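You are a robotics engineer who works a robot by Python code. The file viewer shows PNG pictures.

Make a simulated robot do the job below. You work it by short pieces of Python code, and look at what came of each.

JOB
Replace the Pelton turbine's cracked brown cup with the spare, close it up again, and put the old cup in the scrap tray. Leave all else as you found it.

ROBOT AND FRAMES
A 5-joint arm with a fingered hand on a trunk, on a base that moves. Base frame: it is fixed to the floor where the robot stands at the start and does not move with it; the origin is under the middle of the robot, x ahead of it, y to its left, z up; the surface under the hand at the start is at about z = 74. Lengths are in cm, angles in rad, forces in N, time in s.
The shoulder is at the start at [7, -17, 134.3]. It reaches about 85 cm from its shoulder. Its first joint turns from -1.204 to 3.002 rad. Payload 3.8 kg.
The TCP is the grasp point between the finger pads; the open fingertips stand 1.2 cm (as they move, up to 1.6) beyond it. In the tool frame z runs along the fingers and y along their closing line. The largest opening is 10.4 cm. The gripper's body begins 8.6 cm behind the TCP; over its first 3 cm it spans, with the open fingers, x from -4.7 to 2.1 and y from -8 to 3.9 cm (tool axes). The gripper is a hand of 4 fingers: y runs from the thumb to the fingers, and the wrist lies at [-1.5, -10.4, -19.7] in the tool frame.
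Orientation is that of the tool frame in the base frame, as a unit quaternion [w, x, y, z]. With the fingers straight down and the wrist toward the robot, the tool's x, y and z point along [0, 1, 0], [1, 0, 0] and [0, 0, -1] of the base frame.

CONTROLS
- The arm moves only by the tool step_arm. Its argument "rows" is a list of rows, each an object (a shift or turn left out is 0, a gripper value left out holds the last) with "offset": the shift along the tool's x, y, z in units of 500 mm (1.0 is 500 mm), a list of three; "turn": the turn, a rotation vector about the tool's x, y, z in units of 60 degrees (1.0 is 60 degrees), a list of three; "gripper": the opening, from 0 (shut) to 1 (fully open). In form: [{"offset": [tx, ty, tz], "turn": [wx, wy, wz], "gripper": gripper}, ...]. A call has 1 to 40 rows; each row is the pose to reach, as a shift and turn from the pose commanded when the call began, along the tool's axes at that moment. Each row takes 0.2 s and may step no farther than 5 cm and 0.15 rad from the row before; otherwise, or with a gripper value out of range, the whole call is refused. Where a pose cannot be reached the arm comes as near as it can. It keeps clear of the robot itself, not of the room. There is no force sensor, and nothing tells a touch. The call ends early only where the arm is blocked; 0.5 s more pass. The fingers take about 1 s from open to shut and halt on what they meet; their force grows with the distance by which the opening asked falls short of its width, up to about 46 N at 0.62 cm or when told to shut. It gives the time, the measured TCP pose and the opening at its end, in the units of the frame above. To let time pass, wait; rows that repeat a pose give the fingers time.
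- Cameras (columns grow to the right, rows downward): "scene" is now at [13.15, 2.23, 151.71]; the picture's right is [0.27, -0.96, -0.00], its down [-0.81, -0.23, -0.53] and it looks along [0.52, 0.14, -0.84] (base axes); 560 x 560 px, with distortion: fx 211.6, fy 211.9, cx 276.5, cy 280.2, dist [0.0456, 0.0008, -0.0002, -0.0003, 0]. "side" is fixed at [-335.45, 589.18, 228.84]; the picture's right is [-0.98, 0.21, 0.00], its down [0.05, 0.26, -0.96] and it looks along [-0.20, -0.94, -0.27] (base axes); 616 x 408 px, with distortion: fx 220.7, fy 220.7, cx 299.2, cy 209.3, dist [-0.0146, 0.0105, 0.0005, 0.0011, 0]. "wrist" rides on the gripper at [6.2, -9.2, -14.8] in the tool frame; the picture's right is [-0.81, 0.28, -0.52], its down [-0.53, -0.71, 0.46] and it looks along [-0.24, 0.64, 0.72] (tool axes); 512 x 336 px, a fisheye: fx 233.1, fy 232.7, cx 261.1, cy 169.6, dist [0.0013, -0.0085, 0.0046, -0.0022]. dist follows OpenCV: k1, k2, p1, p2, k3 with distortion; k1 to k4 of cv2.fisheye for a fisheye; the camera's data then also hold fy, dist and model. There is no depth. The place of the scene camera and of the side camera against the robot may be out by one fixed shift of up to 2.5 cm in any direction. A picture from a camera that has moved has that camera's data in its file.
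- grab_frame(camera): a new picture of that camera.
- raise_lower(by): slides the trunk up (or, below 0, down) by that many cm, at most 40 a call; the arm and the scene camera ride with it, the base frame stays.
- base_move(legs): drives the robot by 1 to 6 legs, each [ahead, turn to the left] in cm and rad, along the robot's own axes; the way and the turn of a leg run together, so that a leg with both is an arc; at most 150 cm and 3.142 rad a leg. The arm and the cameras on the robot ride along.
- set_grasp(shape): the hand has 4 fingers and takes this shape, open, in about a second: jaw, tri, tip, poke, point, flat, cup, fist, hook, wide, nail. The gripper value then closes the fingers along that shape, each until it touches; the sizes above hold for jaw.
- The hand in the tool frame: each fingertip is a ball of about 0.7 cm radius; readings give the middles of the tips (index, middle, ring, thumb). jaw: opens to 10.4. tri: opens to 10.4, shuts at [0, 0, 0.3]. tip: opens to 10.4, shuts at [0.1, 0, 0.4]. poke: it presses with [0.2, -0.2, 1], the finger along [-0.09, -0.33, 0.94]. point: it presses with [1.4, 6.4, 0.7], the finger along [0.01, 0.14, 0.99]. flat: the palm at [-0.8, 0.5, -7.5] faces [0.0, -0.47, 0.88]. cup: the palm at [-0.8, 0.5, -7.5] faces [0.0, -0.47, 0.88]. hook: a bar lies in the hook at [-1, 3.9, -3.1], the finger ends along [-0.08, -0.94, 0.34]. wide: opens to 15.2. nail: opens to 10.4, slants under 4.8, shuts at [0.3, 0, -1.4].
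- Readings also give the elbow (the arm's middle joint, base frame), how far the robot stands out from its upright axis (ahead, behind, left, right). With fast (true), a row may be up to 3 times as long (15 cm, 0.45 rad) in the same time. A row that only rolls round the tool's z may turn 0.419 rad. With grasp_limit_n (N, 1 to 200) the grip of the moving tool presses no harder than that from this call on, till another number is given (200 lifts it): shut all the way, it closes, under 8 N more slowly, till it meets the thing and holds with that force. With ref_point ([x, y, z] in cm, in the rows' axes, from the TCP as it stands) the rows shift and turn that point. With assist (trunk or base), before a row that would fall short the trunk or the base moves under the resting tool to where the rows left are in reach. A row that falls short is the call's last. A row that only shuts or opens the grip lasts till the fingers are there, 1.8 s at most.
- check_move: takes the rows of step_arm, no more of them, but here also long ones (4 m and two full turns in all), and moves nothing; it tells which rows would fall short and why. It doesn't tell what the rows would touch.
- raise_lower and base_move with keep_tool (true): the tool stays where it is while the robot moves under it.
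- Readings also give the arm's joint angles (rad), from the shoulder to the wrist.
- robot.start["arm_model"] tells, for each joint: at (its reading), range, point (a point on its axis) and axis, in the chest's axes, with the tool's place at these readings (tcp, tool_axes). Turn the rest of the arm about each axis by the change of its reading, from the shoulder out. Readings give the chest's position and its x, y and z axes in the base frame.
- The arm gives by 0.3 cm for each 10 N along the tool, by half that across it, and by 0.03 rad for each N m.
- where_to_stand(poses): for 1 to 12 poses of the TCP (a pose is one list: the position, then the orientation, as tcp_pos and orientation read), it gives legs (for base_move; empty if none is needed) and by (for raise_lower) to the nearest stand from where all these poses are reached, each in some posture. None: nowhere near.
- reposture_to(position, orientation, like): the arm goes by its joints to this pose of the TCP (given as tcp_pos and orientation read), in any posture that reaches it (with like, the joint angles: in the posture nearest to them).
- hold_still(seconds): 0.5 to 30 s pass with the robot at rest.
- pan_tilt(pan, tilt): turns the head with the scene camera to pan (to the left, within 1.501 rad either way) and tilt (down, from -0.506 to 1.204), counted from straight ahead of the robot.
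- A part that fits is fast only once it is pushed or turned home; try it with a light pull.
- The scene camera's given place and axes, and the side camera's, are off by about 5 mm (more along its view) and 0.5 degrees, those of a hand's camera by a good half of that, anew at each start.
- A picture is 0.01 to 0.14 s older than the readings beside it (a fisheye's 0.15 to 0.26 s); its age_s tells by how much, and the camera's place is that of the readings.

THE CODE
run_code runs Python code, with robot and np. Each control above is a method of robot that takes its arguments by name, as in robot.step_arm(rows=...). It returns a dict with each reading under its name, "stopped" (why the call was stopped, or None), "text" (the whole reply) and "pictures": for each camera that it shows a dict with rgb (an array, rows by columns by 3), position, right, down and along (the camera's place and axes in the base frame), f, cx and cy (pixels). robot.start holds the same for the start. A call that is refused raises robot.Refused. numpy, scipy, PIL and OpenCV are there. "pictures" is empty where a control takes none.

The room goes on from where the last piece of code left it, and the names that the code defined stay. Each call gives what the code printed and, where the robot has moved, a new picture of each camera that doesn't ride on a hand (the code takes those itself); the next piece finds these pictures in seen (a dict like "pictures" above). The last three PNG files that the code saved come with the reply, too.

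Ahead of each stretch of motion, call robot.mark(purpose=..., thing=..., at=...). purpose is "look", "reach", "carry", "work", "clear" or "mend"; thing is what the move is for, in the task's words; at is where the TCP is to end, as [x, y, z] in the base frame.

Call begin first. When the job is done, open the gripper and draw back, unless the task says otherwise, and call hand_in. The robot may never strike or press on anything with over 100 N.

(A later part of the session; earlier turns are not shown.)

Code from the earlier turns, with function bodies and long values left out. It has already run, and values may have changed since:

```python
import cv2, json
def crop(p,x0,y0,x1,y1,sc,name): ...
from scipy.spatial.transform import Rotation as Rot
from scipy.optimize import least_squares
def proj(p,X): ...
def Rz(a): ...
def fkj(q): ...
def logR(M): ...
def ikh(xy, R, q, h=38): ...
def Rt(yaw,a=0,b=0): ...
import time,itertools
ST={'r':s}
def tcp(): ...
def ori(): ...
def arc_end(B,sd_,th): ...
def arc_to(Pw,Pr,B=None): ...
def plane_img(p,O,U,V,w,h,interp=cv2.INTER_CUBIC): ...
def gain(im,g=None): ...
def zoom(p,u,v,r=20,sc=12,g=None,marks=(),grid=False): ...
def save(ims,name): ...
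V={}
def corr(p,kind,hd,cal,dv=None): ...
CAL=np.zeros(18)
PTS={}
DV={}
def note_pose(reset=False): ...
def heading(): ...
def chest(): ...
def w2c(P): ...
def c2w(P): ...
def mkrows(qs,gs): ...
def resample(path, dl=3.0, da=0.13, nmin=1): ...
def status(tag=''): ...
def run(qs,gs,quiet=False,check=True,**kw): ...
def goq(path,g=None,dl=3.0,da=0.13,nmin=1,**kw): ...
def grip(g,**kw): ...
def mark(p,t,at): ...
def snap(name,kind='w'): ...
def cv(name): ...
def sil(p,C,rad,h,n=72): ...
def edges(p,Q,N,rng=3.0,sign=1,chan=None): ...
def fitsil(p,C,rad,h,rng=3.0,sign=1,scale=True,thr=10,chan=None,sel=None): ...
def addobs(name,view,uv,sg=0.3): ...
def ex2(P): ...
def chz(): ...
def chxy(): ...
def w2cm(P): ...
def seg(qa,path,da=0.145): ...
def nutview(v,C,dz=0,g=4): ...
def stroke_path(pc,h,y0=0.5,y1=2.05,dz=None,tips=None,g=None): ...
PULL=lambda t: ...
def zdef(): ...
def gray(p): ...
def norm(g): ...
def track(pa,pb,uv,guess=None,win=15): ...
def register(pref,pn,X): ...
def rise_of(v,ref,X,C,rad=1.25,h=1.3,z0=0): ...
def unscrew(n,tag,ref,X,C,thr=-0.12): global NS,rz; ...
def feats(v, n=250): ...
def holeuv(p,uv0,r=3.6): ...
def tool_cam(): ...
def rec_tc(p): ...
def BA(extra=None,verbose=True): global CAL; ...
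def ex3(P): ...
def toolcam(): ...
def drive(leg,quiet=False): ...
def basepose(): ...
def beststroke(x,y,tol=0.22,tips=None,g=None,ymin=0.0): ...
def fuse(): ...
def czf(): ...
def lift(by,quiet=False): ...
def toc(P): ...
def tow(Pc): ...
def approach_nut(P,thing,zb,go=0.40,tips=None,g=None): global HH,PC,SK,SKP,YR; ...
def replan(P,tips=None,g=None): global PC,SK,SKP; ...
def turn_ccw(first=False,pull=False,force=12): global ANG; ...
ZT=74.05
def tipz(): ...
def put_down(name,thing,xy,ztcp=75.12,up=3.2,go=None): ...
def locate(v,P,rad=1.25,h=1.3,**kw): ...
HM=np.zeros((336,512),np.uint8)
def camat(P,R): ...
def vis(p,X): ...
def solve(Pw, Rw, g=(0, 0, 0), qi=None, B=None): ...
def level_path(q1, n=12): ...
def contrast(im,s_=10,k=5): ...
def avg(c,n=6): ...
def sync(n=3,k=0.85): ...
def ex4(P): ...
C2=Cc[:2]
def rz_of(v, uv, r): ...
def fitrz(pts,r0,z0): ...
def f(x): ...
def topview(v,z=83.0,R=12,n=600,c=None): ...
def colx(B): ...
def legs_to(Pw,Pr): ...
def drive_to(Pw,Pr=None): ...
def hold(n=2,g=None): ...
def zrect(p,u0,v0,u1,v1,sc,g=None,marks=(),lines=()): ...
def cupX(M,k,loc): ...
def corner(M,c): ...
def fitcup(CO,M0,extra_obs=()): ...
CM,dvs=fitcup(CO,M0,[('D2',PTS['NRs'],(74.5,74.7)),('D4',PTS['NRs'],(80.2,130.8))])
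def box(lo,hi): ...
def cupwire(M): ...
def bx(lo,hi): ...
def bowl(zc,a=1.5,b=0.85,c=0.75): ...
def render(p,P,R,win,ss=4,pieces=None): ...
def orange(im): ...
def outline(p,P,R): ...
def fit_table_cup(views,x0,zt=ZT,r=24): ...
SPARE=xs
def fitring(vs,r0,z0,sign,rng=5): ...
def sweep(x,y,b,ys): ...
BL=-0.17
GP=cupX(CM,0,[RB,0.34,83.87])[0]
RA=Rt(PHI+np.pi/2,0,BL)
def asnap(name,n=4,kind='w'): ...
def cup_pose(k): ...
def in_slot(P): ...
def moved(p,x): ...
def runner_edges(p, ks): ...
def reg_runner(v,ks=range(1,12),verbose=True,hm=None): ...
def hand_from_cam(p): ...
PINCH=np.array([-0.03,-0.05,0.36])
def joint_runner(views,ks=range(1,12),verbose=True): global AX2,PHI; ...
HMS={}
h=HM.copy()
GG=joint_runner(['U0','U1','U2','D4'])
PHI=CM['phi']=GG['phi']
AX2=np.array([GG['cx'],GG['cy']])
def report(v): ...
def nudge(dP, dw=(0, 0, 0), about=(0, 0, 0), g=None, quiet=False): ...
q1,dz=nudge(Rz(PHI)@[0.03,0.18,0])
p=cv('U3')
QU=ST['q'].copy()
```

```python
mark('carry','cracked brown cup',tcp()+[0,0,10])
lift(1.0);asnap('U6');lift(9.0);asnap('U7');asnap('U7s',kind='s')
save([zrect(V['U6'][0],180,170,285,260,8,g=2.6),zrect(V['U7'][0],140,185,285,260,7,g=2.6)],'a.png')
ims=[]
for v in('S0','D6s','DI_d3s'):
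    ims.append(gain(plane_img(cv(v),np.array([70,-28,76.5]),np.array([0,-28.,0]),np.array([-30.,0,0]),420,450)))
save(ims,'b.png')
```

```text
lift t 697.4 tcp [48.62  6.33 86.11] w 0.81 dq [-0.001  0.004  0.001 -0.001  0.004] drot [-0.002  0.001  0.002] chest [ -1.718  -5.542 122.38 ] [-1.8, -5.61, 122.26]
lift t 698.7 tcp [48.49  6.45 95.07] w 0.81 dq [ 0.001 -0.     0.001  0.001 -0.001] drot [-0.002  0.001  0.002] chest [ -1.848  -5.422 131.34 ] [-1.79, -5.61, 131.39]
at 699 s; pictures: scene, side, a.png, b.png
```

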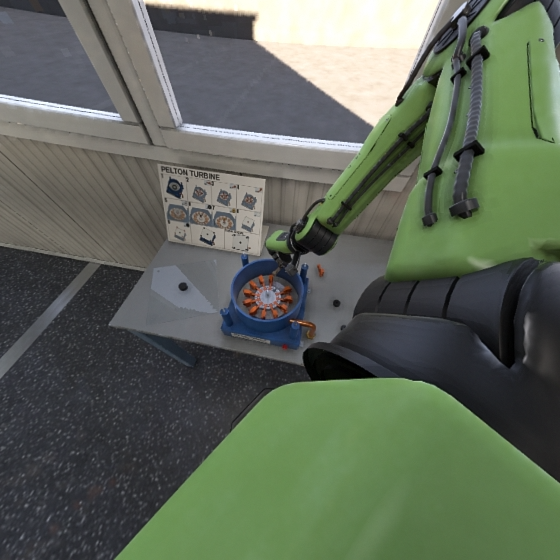

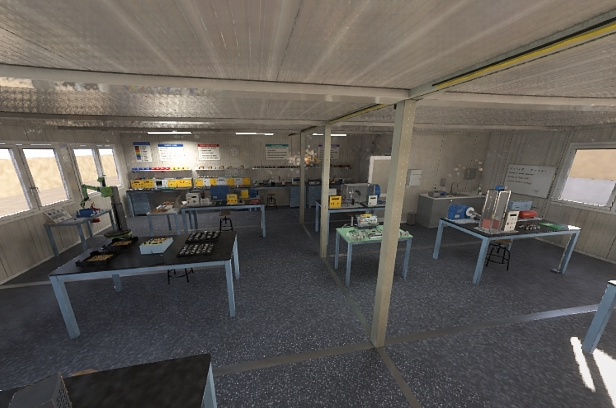

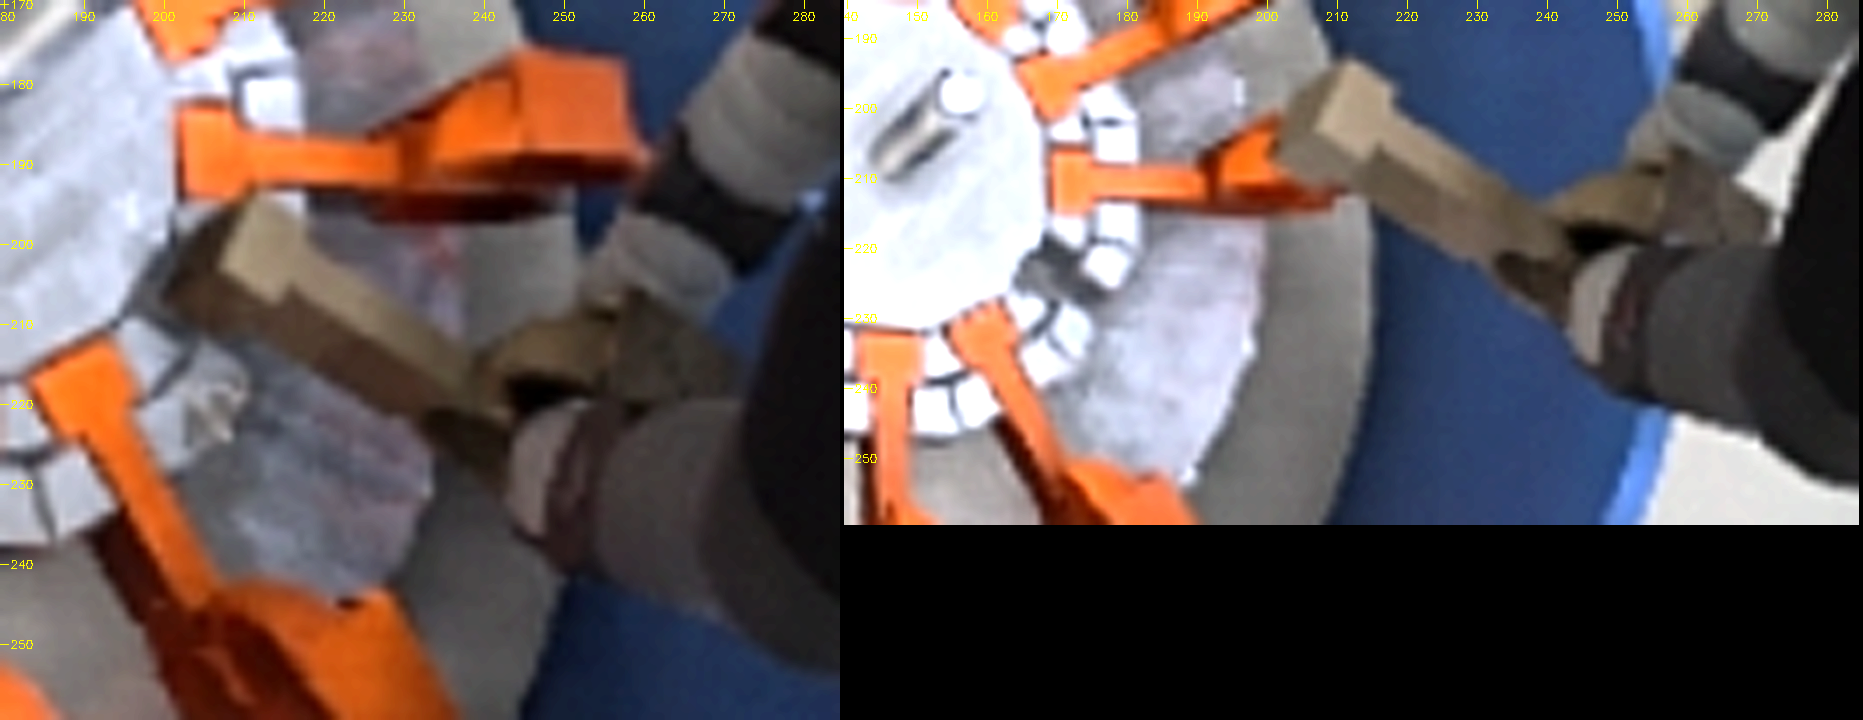

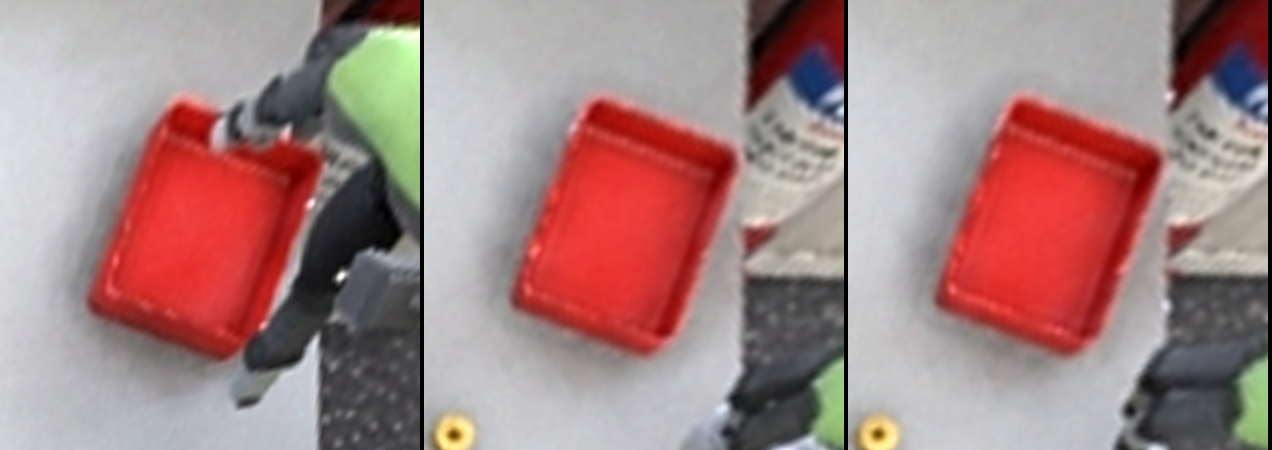

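```python
pr,Rr,_=fkj(ST['q']);mid=pr+Rr@[1.35,0,0]
mark('carry','cracked brown cup',[54.5,-42.5,77.2])
drive_to((54.3,-41.2),mid);asnap('T1');asnap('T1s',kind='s');crop(V['T1'][0],0,0,512,336,2,'a.png')
print('cup middle',tcp()+ori()@[1.35,0,0])
p=cv('T1');save(gain(plane_img(p,np.array([70,-28,76.5]),np.array([0,-28.,0]),np.array([-30.,0,0]),420,450)),'b.png')
```

```text
legs [[0.0, -0.995], [18.772, 0.0]] [16.965 -6.782 -0.063] col 17.5
drive t 703.3 tcp [ 54.27 -43.5   95.15] w 0.81 dq [-0.004  0.011 -0.001  0.001  0.01 ] drot [ 0.001  0.006 -0.002] chest [ 17.494  -7.136 131.42 ] [17.51, -7.17, 131.46]
cup middle [ 54.252 -42.17   94.92 ]
at 703 s; pictures: scene, side, a.png, b.png
```

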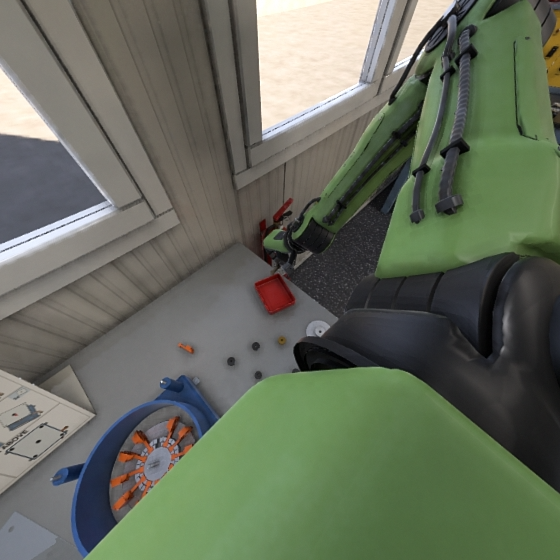

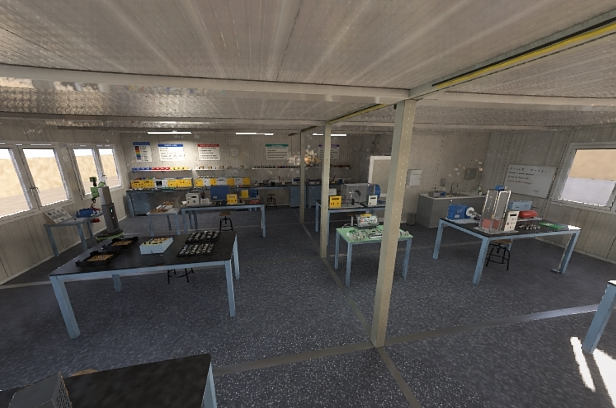

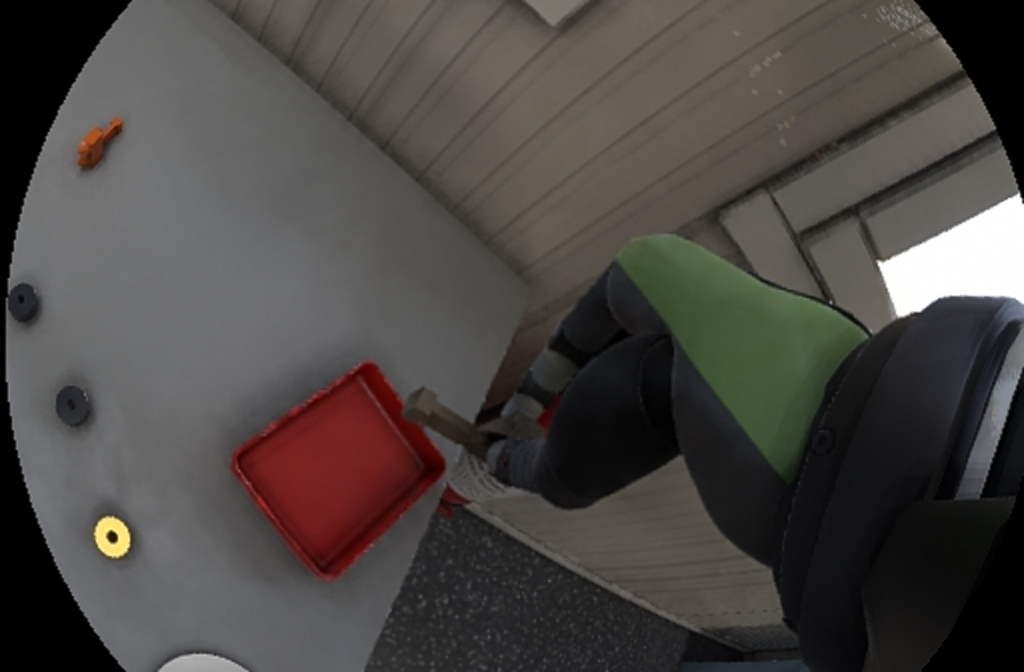

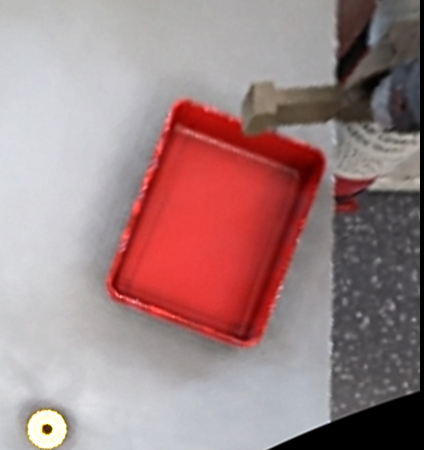

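```python
lift(77.1-tipz());asnap('T2');print('give',tcp()[2]-tipz())
mark('clear','cracked brown cup',tcp()+[0,0,14])
run([ST['q']]*2,[0.16,0.26],check=False);lift(13.0);asnap('T3')
save([zoom(V['T2'][0],235,215,70,4),zoom(V['T3'][0],185,230,70,4)],'a.png')
t0=time.time();sync(2)
def feas(q):
    qs=resample([ST['q'],q],dl=12,da=0.4);c=robot.check_move(rows=mkrows(qs,[.25]*len(qs)));return c['text'].split('\n')[0][:110]
for r_ in(50,54):
    for b in(0.3,0.5):
        for be in(-0.6,-0.7,-0.8,-0.9):
            o=sweep(r_*np.cos(be),r_*np.sin(be),b,np.arange(-1.3,1.0,0.1));k=min(o) if o else None
            if o: print('B',r_,b,be,'psi',k,'rel',round(k-be,2),o[k][0],round(o[k][1],1),'|',[round(float(v),1) for v in sorted(o)][:4])
    for be in(-0.6,-0.7,-0.8):
        o=sweep(r_*np.cos(be),r_*np.sin(be),BL,np.arange(0,2.9,0.1));k=max(o) if o else None
        if o: print('A',r_,be,'psi',k,'rel',round(k-be,2),o[k][0],round(o[k][1],1))
```

```text
lift t 705.9 tcp [ 54.17 -43.51  77.28] w 0.83 dq [-0.004  0.009 -0.003  0.003  0.01 ] drot [ 0.001  0.006 -0.002] chest [ 17.394  -7.146 113.55 ] [17.27, -7.23, 113.6]
give 0.08781425194436565
 t 707.6 tcp [ 54.15 -43.53  77.24] w 2.7 dq [-0.008  0.014 -0.003  0.004  0.013] drot [0.001 0.006 0.001] chest [ 17.374  -7.166 113.51 ] [17.28, -7.25, 113.59]
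lift t 709.7 tcp [ 54.26 -43.6   90.12] w 2.72 dq [ 0.001 -0.     0.003 -0.003 -0.001] drot [ 0.001  0.    -0.001] chest [ 17.484  -7.236 126.39 ] [17.44, -7.26, 126.37]
sync 2 [-0.003  0.006  0.     0.     0.005]
B 50 0.3 -0.6 psi -0.6 rel 0.0 [-1.011  2.296  2.391 -1.015  2.954] 33.7 | [-0.6, -0.5, -0.4, -0.3]
B 50 0.3 -0.7 psi -0.8 rel -0.1 [-1.098  2.154  2.384 -1.139  2.988] 36.4 | [-0.8, -0.7, -0.6, -0.5]
B 50 0.3 -0.8 psi -0.9 rel -0.1 [-1.001  1.75   2.378 -1.144  2.652] 37.7 | [-0.9, -0.8, -0.7, -0.6]
B 50 0.3 -0.9 psi -1.3 rel -0.4 [-0.671  0.968  2.306 -1.413  2.114] 42.2 | [-1.3, -1.2, -0.7, -0.6]
B 50 0.5 -0.6 psi -0.7 rel -0.1 [-0.818  1.937  2.464 -0.995  2.769] 30.0 | [-0.7, -0.6, -0.5, -0.4]
B 50 0.5 -0.7 psi -0.9 rel -0.2 [-0.816  1.618  2.46  -1.125  2.594] 33.0 | [-0.9, -0.8, -0.7, -0.6]
B 50 0.5 -0.8 psi -0.8 rel 0.0 [-0.559  0.63   1.738 -0.451  1.513] 55.3 | [-0.8, -0.7, -0.6, -0.5]
B 50 0.5 -0.9 psi -0.7 rel 0.2 [-0.685  0.779  1.681 -0.245  1.605] 55.1 | [-0.7, -0.6, -0.5, -0.4]
A 50 -0.6 psi 2.4 rel 3.0 [-0.998  2.531  1.66   0.992  0.25 ] 30.9
A 50 -0.7 psi 2.2 rel 2.9 [-1.121  2.353  1.639  0.856  0.246] 37.3
A 50 -0.8 psi 1.8 rel 2.6 [-1.125  2.079  1.681  0.674  0.378] 41.0
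B 54 0.3 -0.6 psi -0.6 rel 0.0 [-1.015  2.313  2.246 -0.873  2.972] 34.7 | [-0.6, -0.5, -0.4, -0.3]
B 54 0.3 -0.7 psi -0.7 rel 0.0 [-1.001  2.037  2.241 -0.904  2.775] 36.6 | [-0.7, -0.6, -0.5, -0.4]
B 54 0.3 -0.8 psi -0.9 rel -0.1 [-1.042  1.864  2.229 -1.004  2.774] 39.1 | [-0.9, -0.8, -0.7, -0.6]
B 54 0.3 -0.9 psi -1.1 rel -0.2 [-1.06   1.683  2.208 -1.083  2.765] 41.3 | [-1.1, -1.0, -0.9, -0.8]
B 54 0.5 -0.6 psi -0.7 rel -0.1 [-0.826  2.014  2.326 -0.86   2.848] 30.6 | [-0.7, -0.6, -0.5, -0.4]
B 54 0.5 -0.7 psi -0.9 rel -0.2 [-0.854  1.772  2.325 -0.994  2.753] 33.7 | [-0.9, -0.8, -0.7, -0.6]
B 54 0.5 -0.8 psi -1.3 rel -0.5 [-0.542  0.969  2.28  -1.327  2.172] 38.8 | [-1.3, -1.2, -0.9, -0.8]
B 54 0.5 -0.9 psi -0.8 rel 0.1 [-0.639  0.835  1.665 -0.319  1.725] 53.8 | [-0.8, -0.7, -0.6, -0.5]
A 54 -0.6 psi 2.4 rel 3.0 [-0.965  2.54   1.502  1.177  0.271] 27.0
A 54 -0.7 psi 2.2 rel 2.9 [-1.098  2.365  1.494  1.018  0.266] 34.6
A 54 -0.8 psi 1.9 rel 2.7 [-1.128  2.146  1.516  0.875  0.345] 38.8
at 710 s; pictures: scene, side, a.png
```

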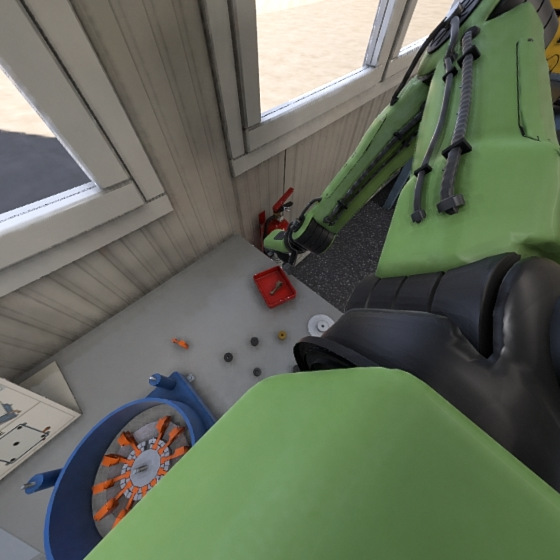

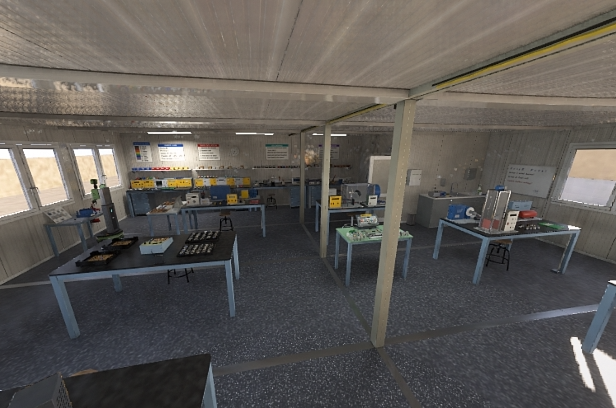

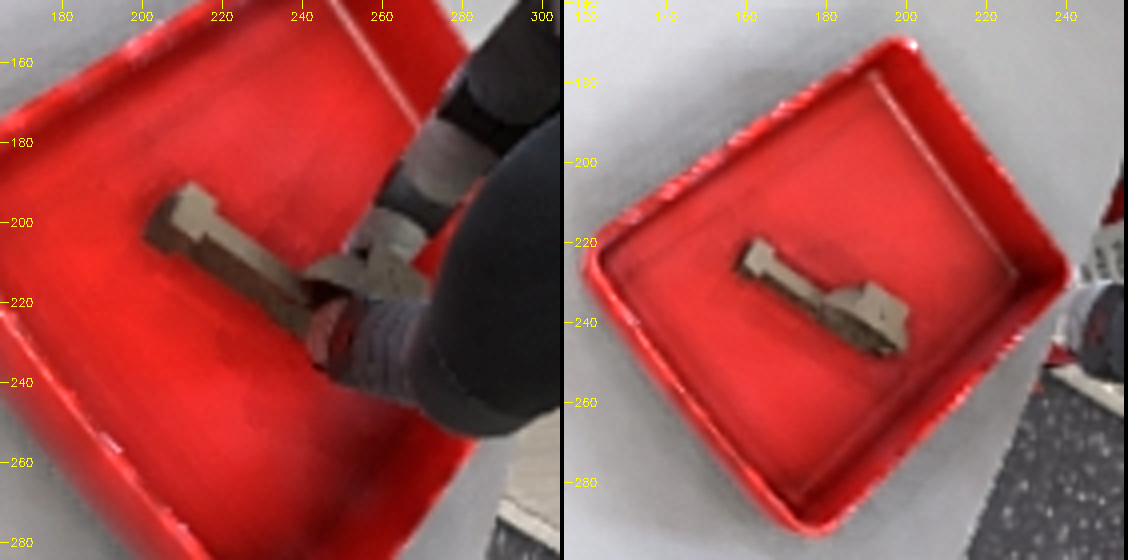

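```python
def Rgrip(phi,side,b): return Rt(phi+(np.pi/2 if side=='A' else -np.pi/2),0,b)
def gpoint(x,rho=-0.1): return np.array([x[0],x[1],ZT])+Rz(x[2])@[rho,0.34,2.3]
def turn_path(P,b,w0,w1,B,q,n=24):
    out=[];cz=[]
    for w in np.linspace(w0,w1,n):
        q,c=solve(P,Rt(w,0,b),PINCH,qi=q,B=B);out.append(q);cz.append(c)
    return out,np.array(cz)
def chk(path):
    qs=resample([ST['q']]+list(path),dl=12,da=0.3)
    if len(qs)>40: qs=qs[::2]
    return robot.check_move(rows=mkrows(qs,[.25]*len(qs)))['text'].split('\n')[0][:160]
for Pr in[(40.5,-32.5),(40,-33.5)]:
    P=gpoint(SPARE);leg,E=arc_to(P,Pr,fuse());print(Pr,leg,E,colx(E))
    for bB,psi,bA in[(0.5,-0.8,-0.27),(0.45,-0.8,-0.3)]:
        try:
            w0=SPARE[2]-np.pi/2;w1=E[2]+psi
            pa,cz=turn_path(P,bB,w0,w1,E,[-0.9,2.0,2.1,0.1,1.2]);print('B',pa[0],pa[-1],cz.round(1),chk(pa))
            qa,ca=solve(P,Rt(w1+np.pi,0,bA),PINCH,qi=[-1.05,2.4,1.6,1.0,.25],B=E);print('A',qa,ca,chk([qa]))
            Ei=np.array([-1.8,-5.6,.92]);qi_,ci=solve(GP,Rgrip(PHI,'A',bA),PINCH,qi=QU,B=Ei);print('ins',qi_,ci,chk([qi_]))
        except Exception as e: print(e)
```

```text
(40.5, -32.5) [-8.574  0.778] [ 9.477 -9.775  0.698] 15.262251505255135
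B [-0.768  2.233  1.542  1.149  1.657] [-0.808  1.676  2.365 -0.961  2.579] [ 98.2  99.8 101.4 102.9 104.3 105.7 107.  108.1 109.2 110.2 111.1 111.9 112.6 113.2 113.7 114.  114.2 114.3 114.1 113.8 113.2 112.4 111.3 110.1] would fall short: row 1, 3 (row 1: the arm can't take that pose from this posture; short by 1.7 cm and 0.192 rad; another posture of the arm reaches the last po
A [-1.087  2.368  1.573  0.978  0.103] 111.53203907490327 every row is in reach
ins [-1.003  2.216  2.331 -0.944  1.973] 119.79644079243123 every row is in reach
B [-0.803  2.221  1.572  1.058  1.596] [-0.874  1.833  2.372 -0.999  2.716] [100.8 102.1 103.4 104.7 105.9 107.1 108.2 109.2 110.2 111.  111.8 112.5 113.1 113.5 113.9 114.1 114.1 114.  113.8 113.3 112.7 111.8 110.9 110.2] would fall short: row 3 (row 3: the arm can't take that pose from this posture; short by 2.9 cm and 0.209 rad; another posture of the arm reaches the last pose;
A [-1.073  2.346  1.581  0.977  0.081] 111.24453859999807 every row is in reach
ins [-1.028  2.261  2.338 -0.988  2.002] 119.84625854782641 every row is in reach
(40, -33.5) [-8.886  0.802] [ 9.234 -9.963  0.723] 15.186192707928633
B [-0.817  2.201  1.525  1.123  1.624] [-0.788  1.556  2.324 -0.919  2.458] [100.6 101.8 103.1 104.4 105.7 106.9 108.1 109.2 110.2 111.2 112.  112.8 113.5 114.1 114.6 115.  115.2 115.3 115.3 115.  114.6 113.9 112.9 111.6] would fall short: row 3 (row 3: the arm can't take that pose from this posture; short by 3.0 cm and 0.209 rad; another posture of the arm reaches the last pose;
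A [-1.122  2.351  1.545  0.981  0.073] 112.71169696604017 every row is in reach
ins [-1.003  2.216  2.331 -0.944  1.973] 119.79644079243123 every row is in reach
B [-0.844  2.189  1.554  1.038  1.569] [-0.851  1.722  2.343 -0.965  2.602] [102.7 103.8 104.9 106.  107.2 108.2 109.2 110.2 111.1 112.  112.7 113.4 113.9 114.4 114.8 115.  115.1 115.1 114.9 114.5 113.9 113.1 112.2 111.2] every row is in reach
A [-1.107  2.329  1.553  0.981  0.051] 112.40734477454711 every row is in reach
ins [-1.028  2.261  2.338 -0.988  2.002] 119.84625854782641 every row is in reach
at 710 s; pictures: scene, side
```

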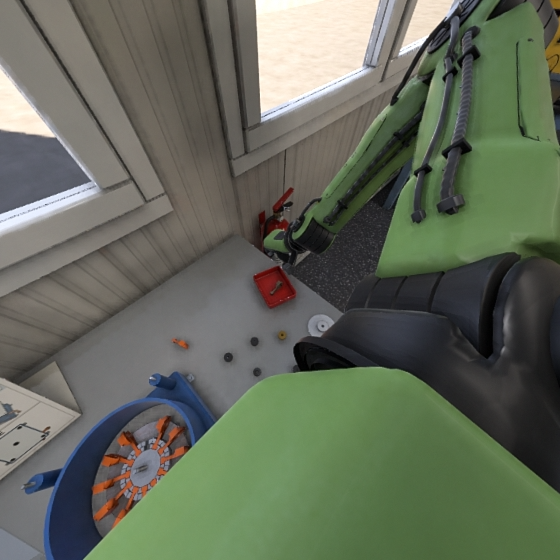

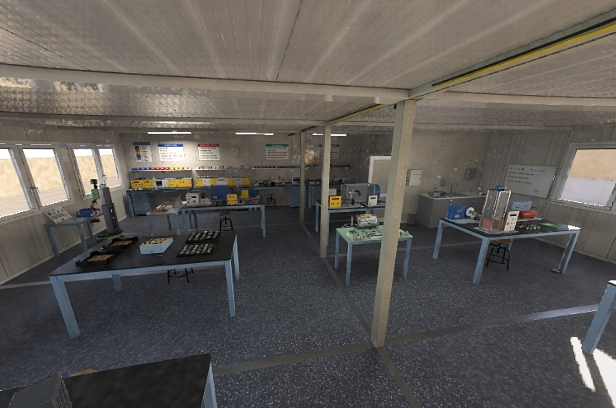

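```python
bB,bA=0.4,-0.28
P=gpoint(SPARE);mark('reach','spare cup',P)
leg,E=arc_to(P,(40.2,-33.0),fuse());print([round(colx(arc_end(fuse(),leg[0]*t,leg[1]*t)),1) for t in np.linspace(0,1,6)]);drive(leg)
asnap('V0');xs=fit_table_cup(['V0'],SPARE);print('spare',xs,SPARE)
SPARE=(SPARE+xs)/2;P=gpoint(SPARE)
q,cz=solve(P,Rgrip(SPARE[2],'B',bB),PINCH,qi=[-0.85,2.2,1.6,1.0,1.55]);print(q,cz,[round(ST['cz']+fkj(x)[0][2],1) for x in resample([ST['q'],q])])
goq(q,g=0.26);lift(cz+4.5-ST['cz']);asnap('V1');xs1=fit_table_cup(['V1'],SPARE);print('spare',xs1)
p=cv('V1');uv=proj(p,P)[0].astype(int);save(zrect(p,uv[0]-45,uv[1]-45,uv[0]+45,uv[1]+45,8,lines=outline(p,np.array([xs1[0],xs1[1],ZT]),Rz(xs1[2]))),'a.png');crop(V['V0'][0],0,0,512,336,2,'b.png')
```

```text
[np.float64(18.2), np.float64(16.4), np.float64(16.1), np.float64(15.8), np.float64(15.5), np.float64(15.3)]
drive t 712.3 tcp [61.25 -9.18 90.23] w 2.72 dq [ 0.002  0.001  0.003 -0.003  0.001] drot [ 0.002 -0.     0.   ] chest [  9.606  -9.629 126.539] [9.63, -9.63, 126.38]
spare [61.195 -8.624  3.38 ] [61.217 -8.329  3.373]
[-0.863  2.187  1.596  0.955  1.512] 104.48022370465117 [np.float64(89.5), np.float64(89.4), np.float64(89.6), np.float64(90.2), np.float64(91.1), np.float64(92.5), np.float64(94.2), np.float64(96.2), np.float64(98.6)]
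 t 714.6 tcp [61.49 -8.79 98.69] w 2.72 dq [ 0.003 -0.004 -0.003  0.003 -0.006] drot [ 0.008 -0.004  0.005] chest [  9.615  -9.681 126.477] [9.61, -9.6, 126.38]
lift t 717.1 tcp [61.55 -8.67 81.32] w 2.72 dq [ 0.003 -0.002  0.001 -0.002 -0.004] drot [ 0.005 -0.004  0.002] chest [  9.675  -9.55  109.107] [9.67, -9.76, 109.01]
spare [60.935 -8.521  3.453]
at 717 s; pictures: scene, side, a.png, b.png
```

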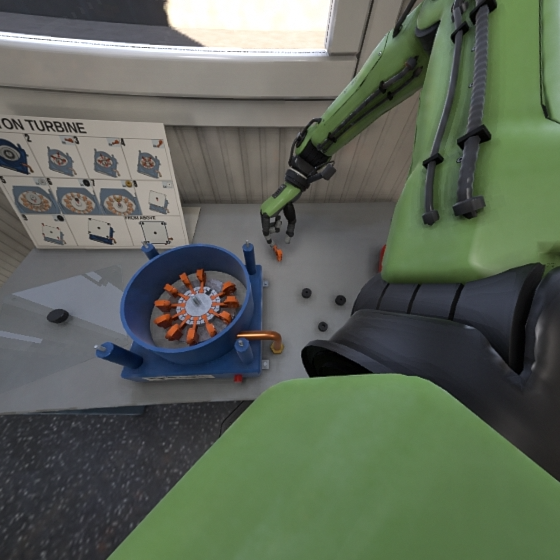

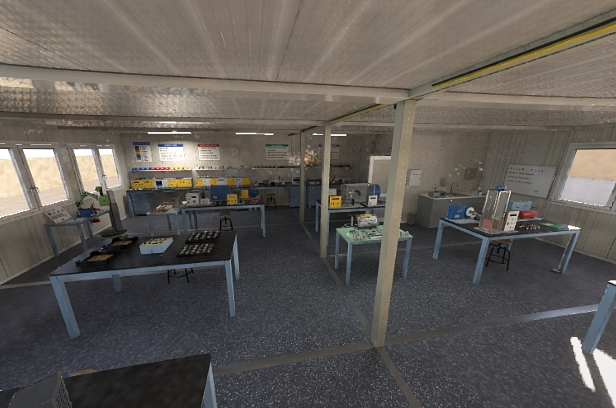

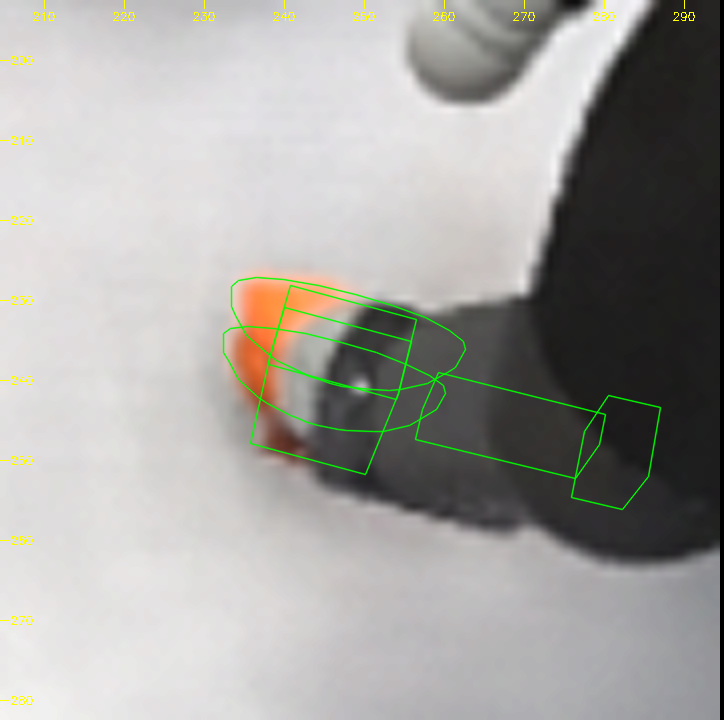

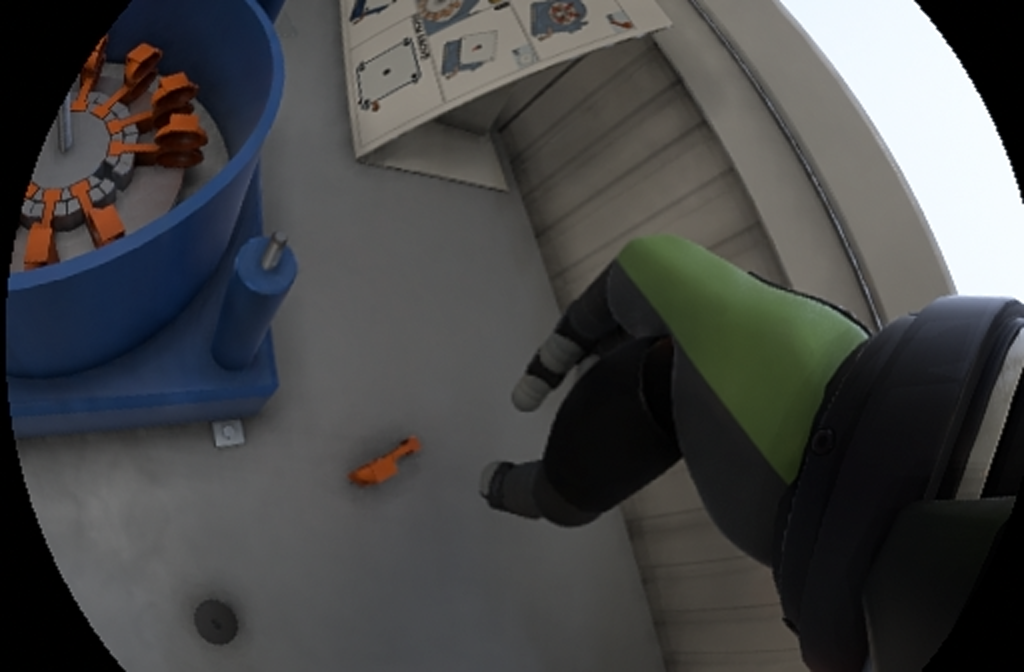

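```python
lift(cz-ST['cz']);asnap('V2')
mark('carry','spare cup',P)
run([ST['q']]*3,[0]*3,check=False,grasp_limit_n=10);print(ST['r']['fingertips']);asnap('V3')
B=fuse();w0=SPARE[2]-np.pi/2;w1=B[2]-0.78
pa,czs=turn_path(P,bB,w0,w1,B,ST['q']);print(czs.round(1),pa[-1])
qa,ca=solve(P,Rt(w1+np.pi,0,bA),PINCH,qi=[-1.05,2.4,1.6,1.0,.25]);print('A',qa,ca)
qs=resample([ST['q']]+pa);print(robot.check_move(rows=mkrows(qs,[0]*len(qs)))['text'][:200])
lift(czs.max()+1.8-ST['cz']);asnap('V4');print(ST['r']['fingertips'])
save([zoom(V[v][0],255,220,36,7) for v in('V2','V3','V4')],'a.png')
```

```text
lift t 718.2 tcp [61.54 -8.72 76.73] w 2.72 dq [ 0.003 -0.002 -0.001  0.    -0.004] drot [ 0.005 -0.004  0.002] chest [  9.665  -9.595 104.517] [9.53, -9.61, 104.63]
 t 720.1 tcp [61.49 -8.78 76.7 ] w 0.96 dq [ 0.001 -0.004 -0.001 -0.002 -0.004] drot [ 0.005 -0.004  0.002] chest [  9.614  -9.652 104.487] [9.55, -9.61, 104.63]
[[0.17, 0.98, 0.36], [-0.8, -0.52, -5.54], [-2.51, -0.68, -6.3], [0.01, -1.22, 0.16]]
[104.4 105.4 106.3 107.3 108.3 109.2 110.1 111.  111.8 112.5 113.1 113.7 114.1 114.5 114.7 114.9 114.9 114.7 114.4 113.9 113.3 112.5 111.8 111.3] [-0.913  1.867  2.357 -0.999  2.712]
A [-1.119  2.357  1.559  0.974  0.057] 112.66022574862998
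every row is in reach
fingertips at the last pose, as now bent (base frame): [[62.5, -8.7, 69.6], [60.9, -11.8, 74.7], [60.5, -13.6, 74.7], [60.3, -8.8, 69.7]]
lift t 722.0 tcp [61.4  -8.62 88.72] w 0.97 dq [ 0.004 -0.004 -0.001  0.005 -0.002] drot [0.007 0.002 0.004] chest [  9.524  -9.489 116.507] [9.57, -9.74, 116.43]
[[0.17, 0.98, 0.36], [-0.84, -0.23, -5.78], [-2.52, -0.51, -6.48], [0.01, -1.22, 0.16]]
at 722 s; pictures: scene, side, a.png
```

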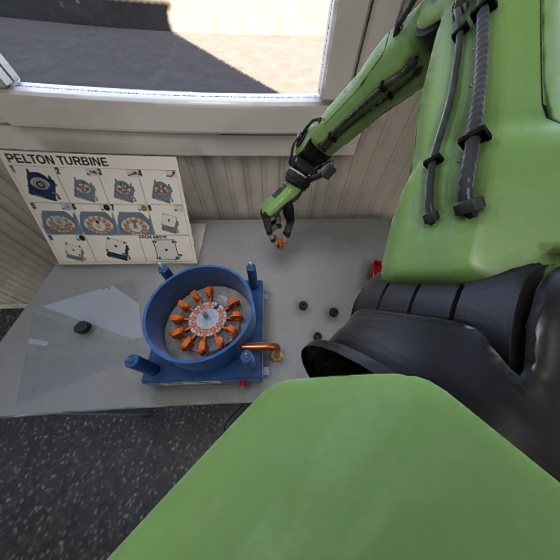

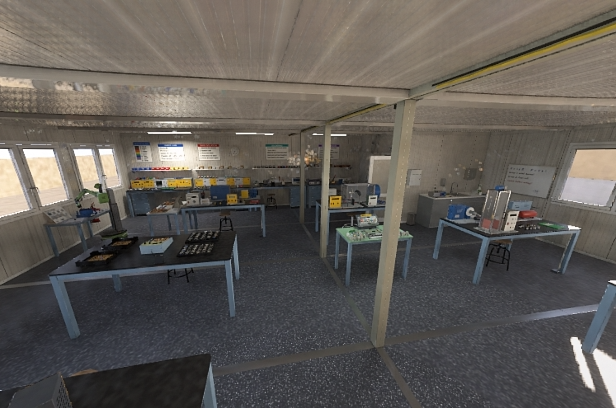

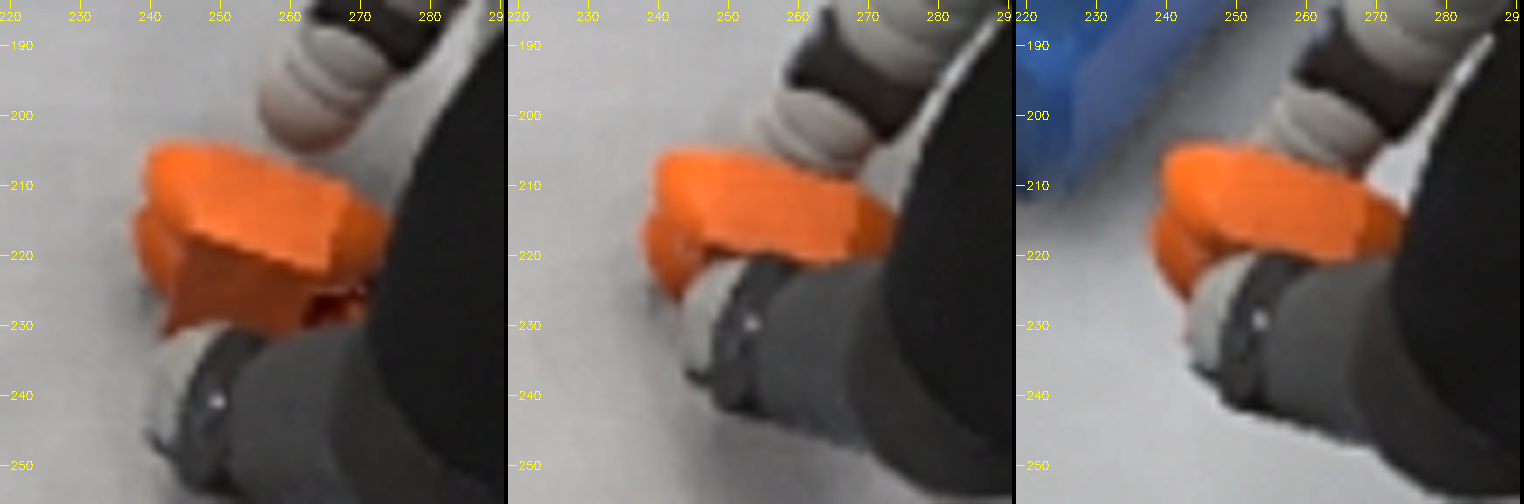

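```python
goq(pa[1:]);asnap('V5')
lift(76.72-tipz());asnap('V6');print('give',tcp()[2]-tipz())
mark('clear','spare cup',tcp()+[0,0,7])
run([ST['q']]*3,[0.14,0.2,0.27],check=False);asnap('V7')
lift(7.5);asnap('V8');asnap('V8s',kind='s')
save([zoom(V[v][0],255,220,36,6) for v in('V5','V6','V7','V8')],'a.png')
print([round(ST['cz']+fkj(x)[0][2],1) for x in resample([ST['q'],qa],dl=4,da=.25)])
```

```text
t 725.5 tcp [61.47 -8.85 82.05] w 0.84 dq [ 0.005 -0.013 -0.004  0.011 -0.01 ] drot [0.006 0.004 0.004] chest [  9.66   -9.557 116.615] [9.57, -9.78, 116.68]
lift t 726.7 tcp [61.5  -8.8  76.74] w 0.68 dq [ 0.007 -0.01   0.001 -0.001 -0.014] drot [ 0.002 -0.006  0.004] chest [  9.69   -9.506 111.305] [9.59, -9.77, 111.16]
give 0.0701133839518917
 t 728.9 tcp [61.52 -8.83 76.7 ] w 2.97 dq [ 0.007 -0.01   0.001  0.001 -0.014] drot [ 0.002 -0.006  0.004] chest [  9.71   -9.535 111.265] [9.59, -9.8, 111.16]
lift t 730.2 tcp [61.54 -8.89 84.21] w 2.97 dq [ 0.011 -0.015  0.001 -0.001 -0.019] drot [ 0.003 -0.008  0.005] chest [  9.73   -9.594 118.775] [9.58, -9.65, 118.56]
[np.float64(82.7), np.float64(81.5), np.float64(80.6), np.float64(79.8), np.float64(79.2), np.float64(78.9), np.float64(78.7), np.float64(78.7), np.float64(78.9), np.float64(79.3), np.float64(79.8), np.float64(80.5), np.float64(81.5), np.float64(82.7)]
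at 730 s; pictures: scene, side, a.png
```

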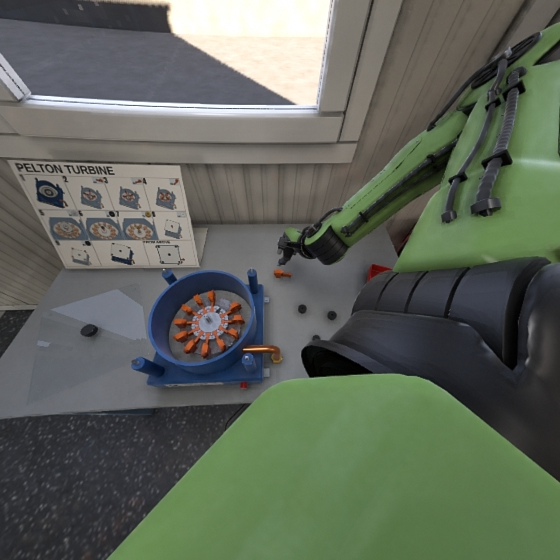

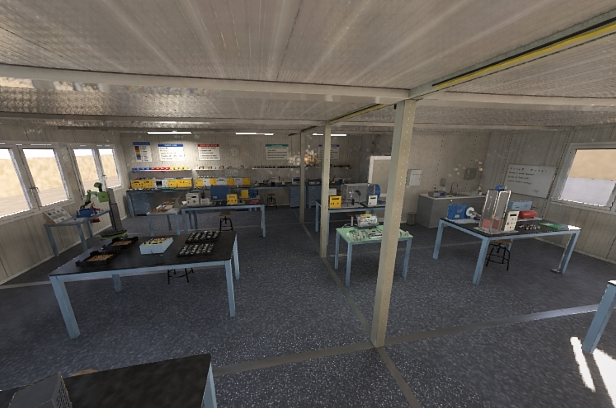

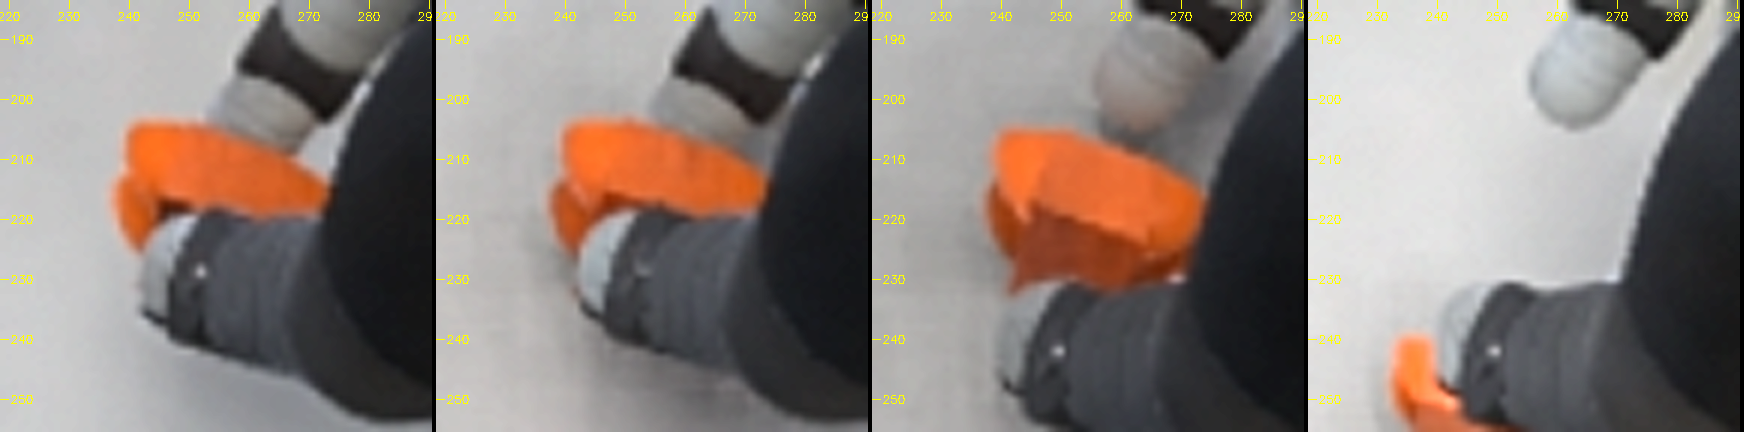

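```python
sync(3)
HS_=[((6.2,-9.2,-15.5),2.6),((3,-9.5,-17.5),2),((-1.5,-10.4,-19.7),4.5),((-1.3,-5.5,-14),3.8),((-1.2,-1,-11),3.7),((-1.2,2,-9.5),3),((0,-4.5,-6),2),((0,-3,-2),1.1),((0.5,4,-5),1.2),((-2.6,2.5,-4.5),1.1),((-0.9,2.5,-4.5),1.1),((0,2,0.3),.8),((0,-2,0.3),.8)]
def clearance(qs,cz=None):
    cz=ST['cz'] if cz is None else cz;B=fuse();best=(99,)
    for i,q_ in enumerate(qs):
        p,R,_=fkj(q_)
        for c,r_ in HS_:
            X_=Rz(B[2])@(p+R@np.array(c,float))+[B[0],B[1],cz];ds={'table':X_[2]-ZT}
            for n in('FL','FR','NL','NR'): ds[n]=np.hypot(max(np.linalg.norm(X_[:2]-PTS[n][:2])-1.1,0),max(X_[2]-91,0))
            ds['housing']=np.hypot(max(abs(np.linalg.norm(X_[:2]-C2)-11.1)-.35,0),max(X_[2]-89.4,0))
            ds['base']=np.linalg.norm(np.maximum([abs(X_[0]-C2[0])-13.7,abs(X_[1]-C2[1])-13.7,X_[2]-78.5],0))
            k=min(ds,key=ds.get);best=min(best,(round(ds[k]-r_,1),k,i,c))
    return best
lift(2.3)
qa,ca=solve(P,Rt(w1+np.pi,0,bA),PINCH,qi=qa);qs=resample([ST['q'],qa]);print(len(qs),clearance(qs),[tow(fkj(x)[0]).round(0).tolist() for x in qs[::5]])
mark('reach','spare cup',P)
goq(qa,g=0.24);asnap('V9')
x2=np.r_[P[:2]-(Rz(w1+np.pi/2)@[-0.1,0.34,0])[:2],w1+np.pi/2]
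xs=fit_table_cup(['V9'],x2);print('expected',x2,'seen',xs)
p=cv('V9');uv=proj(p,P)[0].astype(int);save(zrect(p,uv[0]-55,uv[1]-45,uv[0]+45,uv[1]+45,9,lines=outline(p,np.array([xs[0],xs[1],ZT]),Rz(xs[2]))),'a.png')
```

```text
sync 3 [ 0.007 -0.01   0.001 -0.001 -0.013]
lift t 731.2 tcp [61.54 -8.96 86.51] w 2.97 dq [-0.002  0.002 -0.002  0.001  0.003] drot [0.001 0.    0.005] chest [  9.676  -9.676 120.967] [9.68, -9.7, 121.11]
26 (np.float64(5.2), 'FR', 18, (-1.2, 2, -9.5)) [[61.0, -9.0, 86.0], [61.0, -9.0, 83.0], [60.0, -10.0, 81.0], [61.0, -10.0, 81.0], [62.0, -10.0, 82.0], [61.0, -9.0, 85.0]]
 t 736.9 tcp [61.33 -8.88 85.01] w 2.52 dq [ 0.001 -0.003  0.    -0.001 -0.004] drot [ 0.001 -0.002  0.004] chest [  9.621  -9.601 120.95 ] [9.65, -9.67, 121.12]
expected [61.729 -8.709  1.498] seen [61.682 -8.473  1.492]
at 737 s; pictures: scene, side, a.png
```

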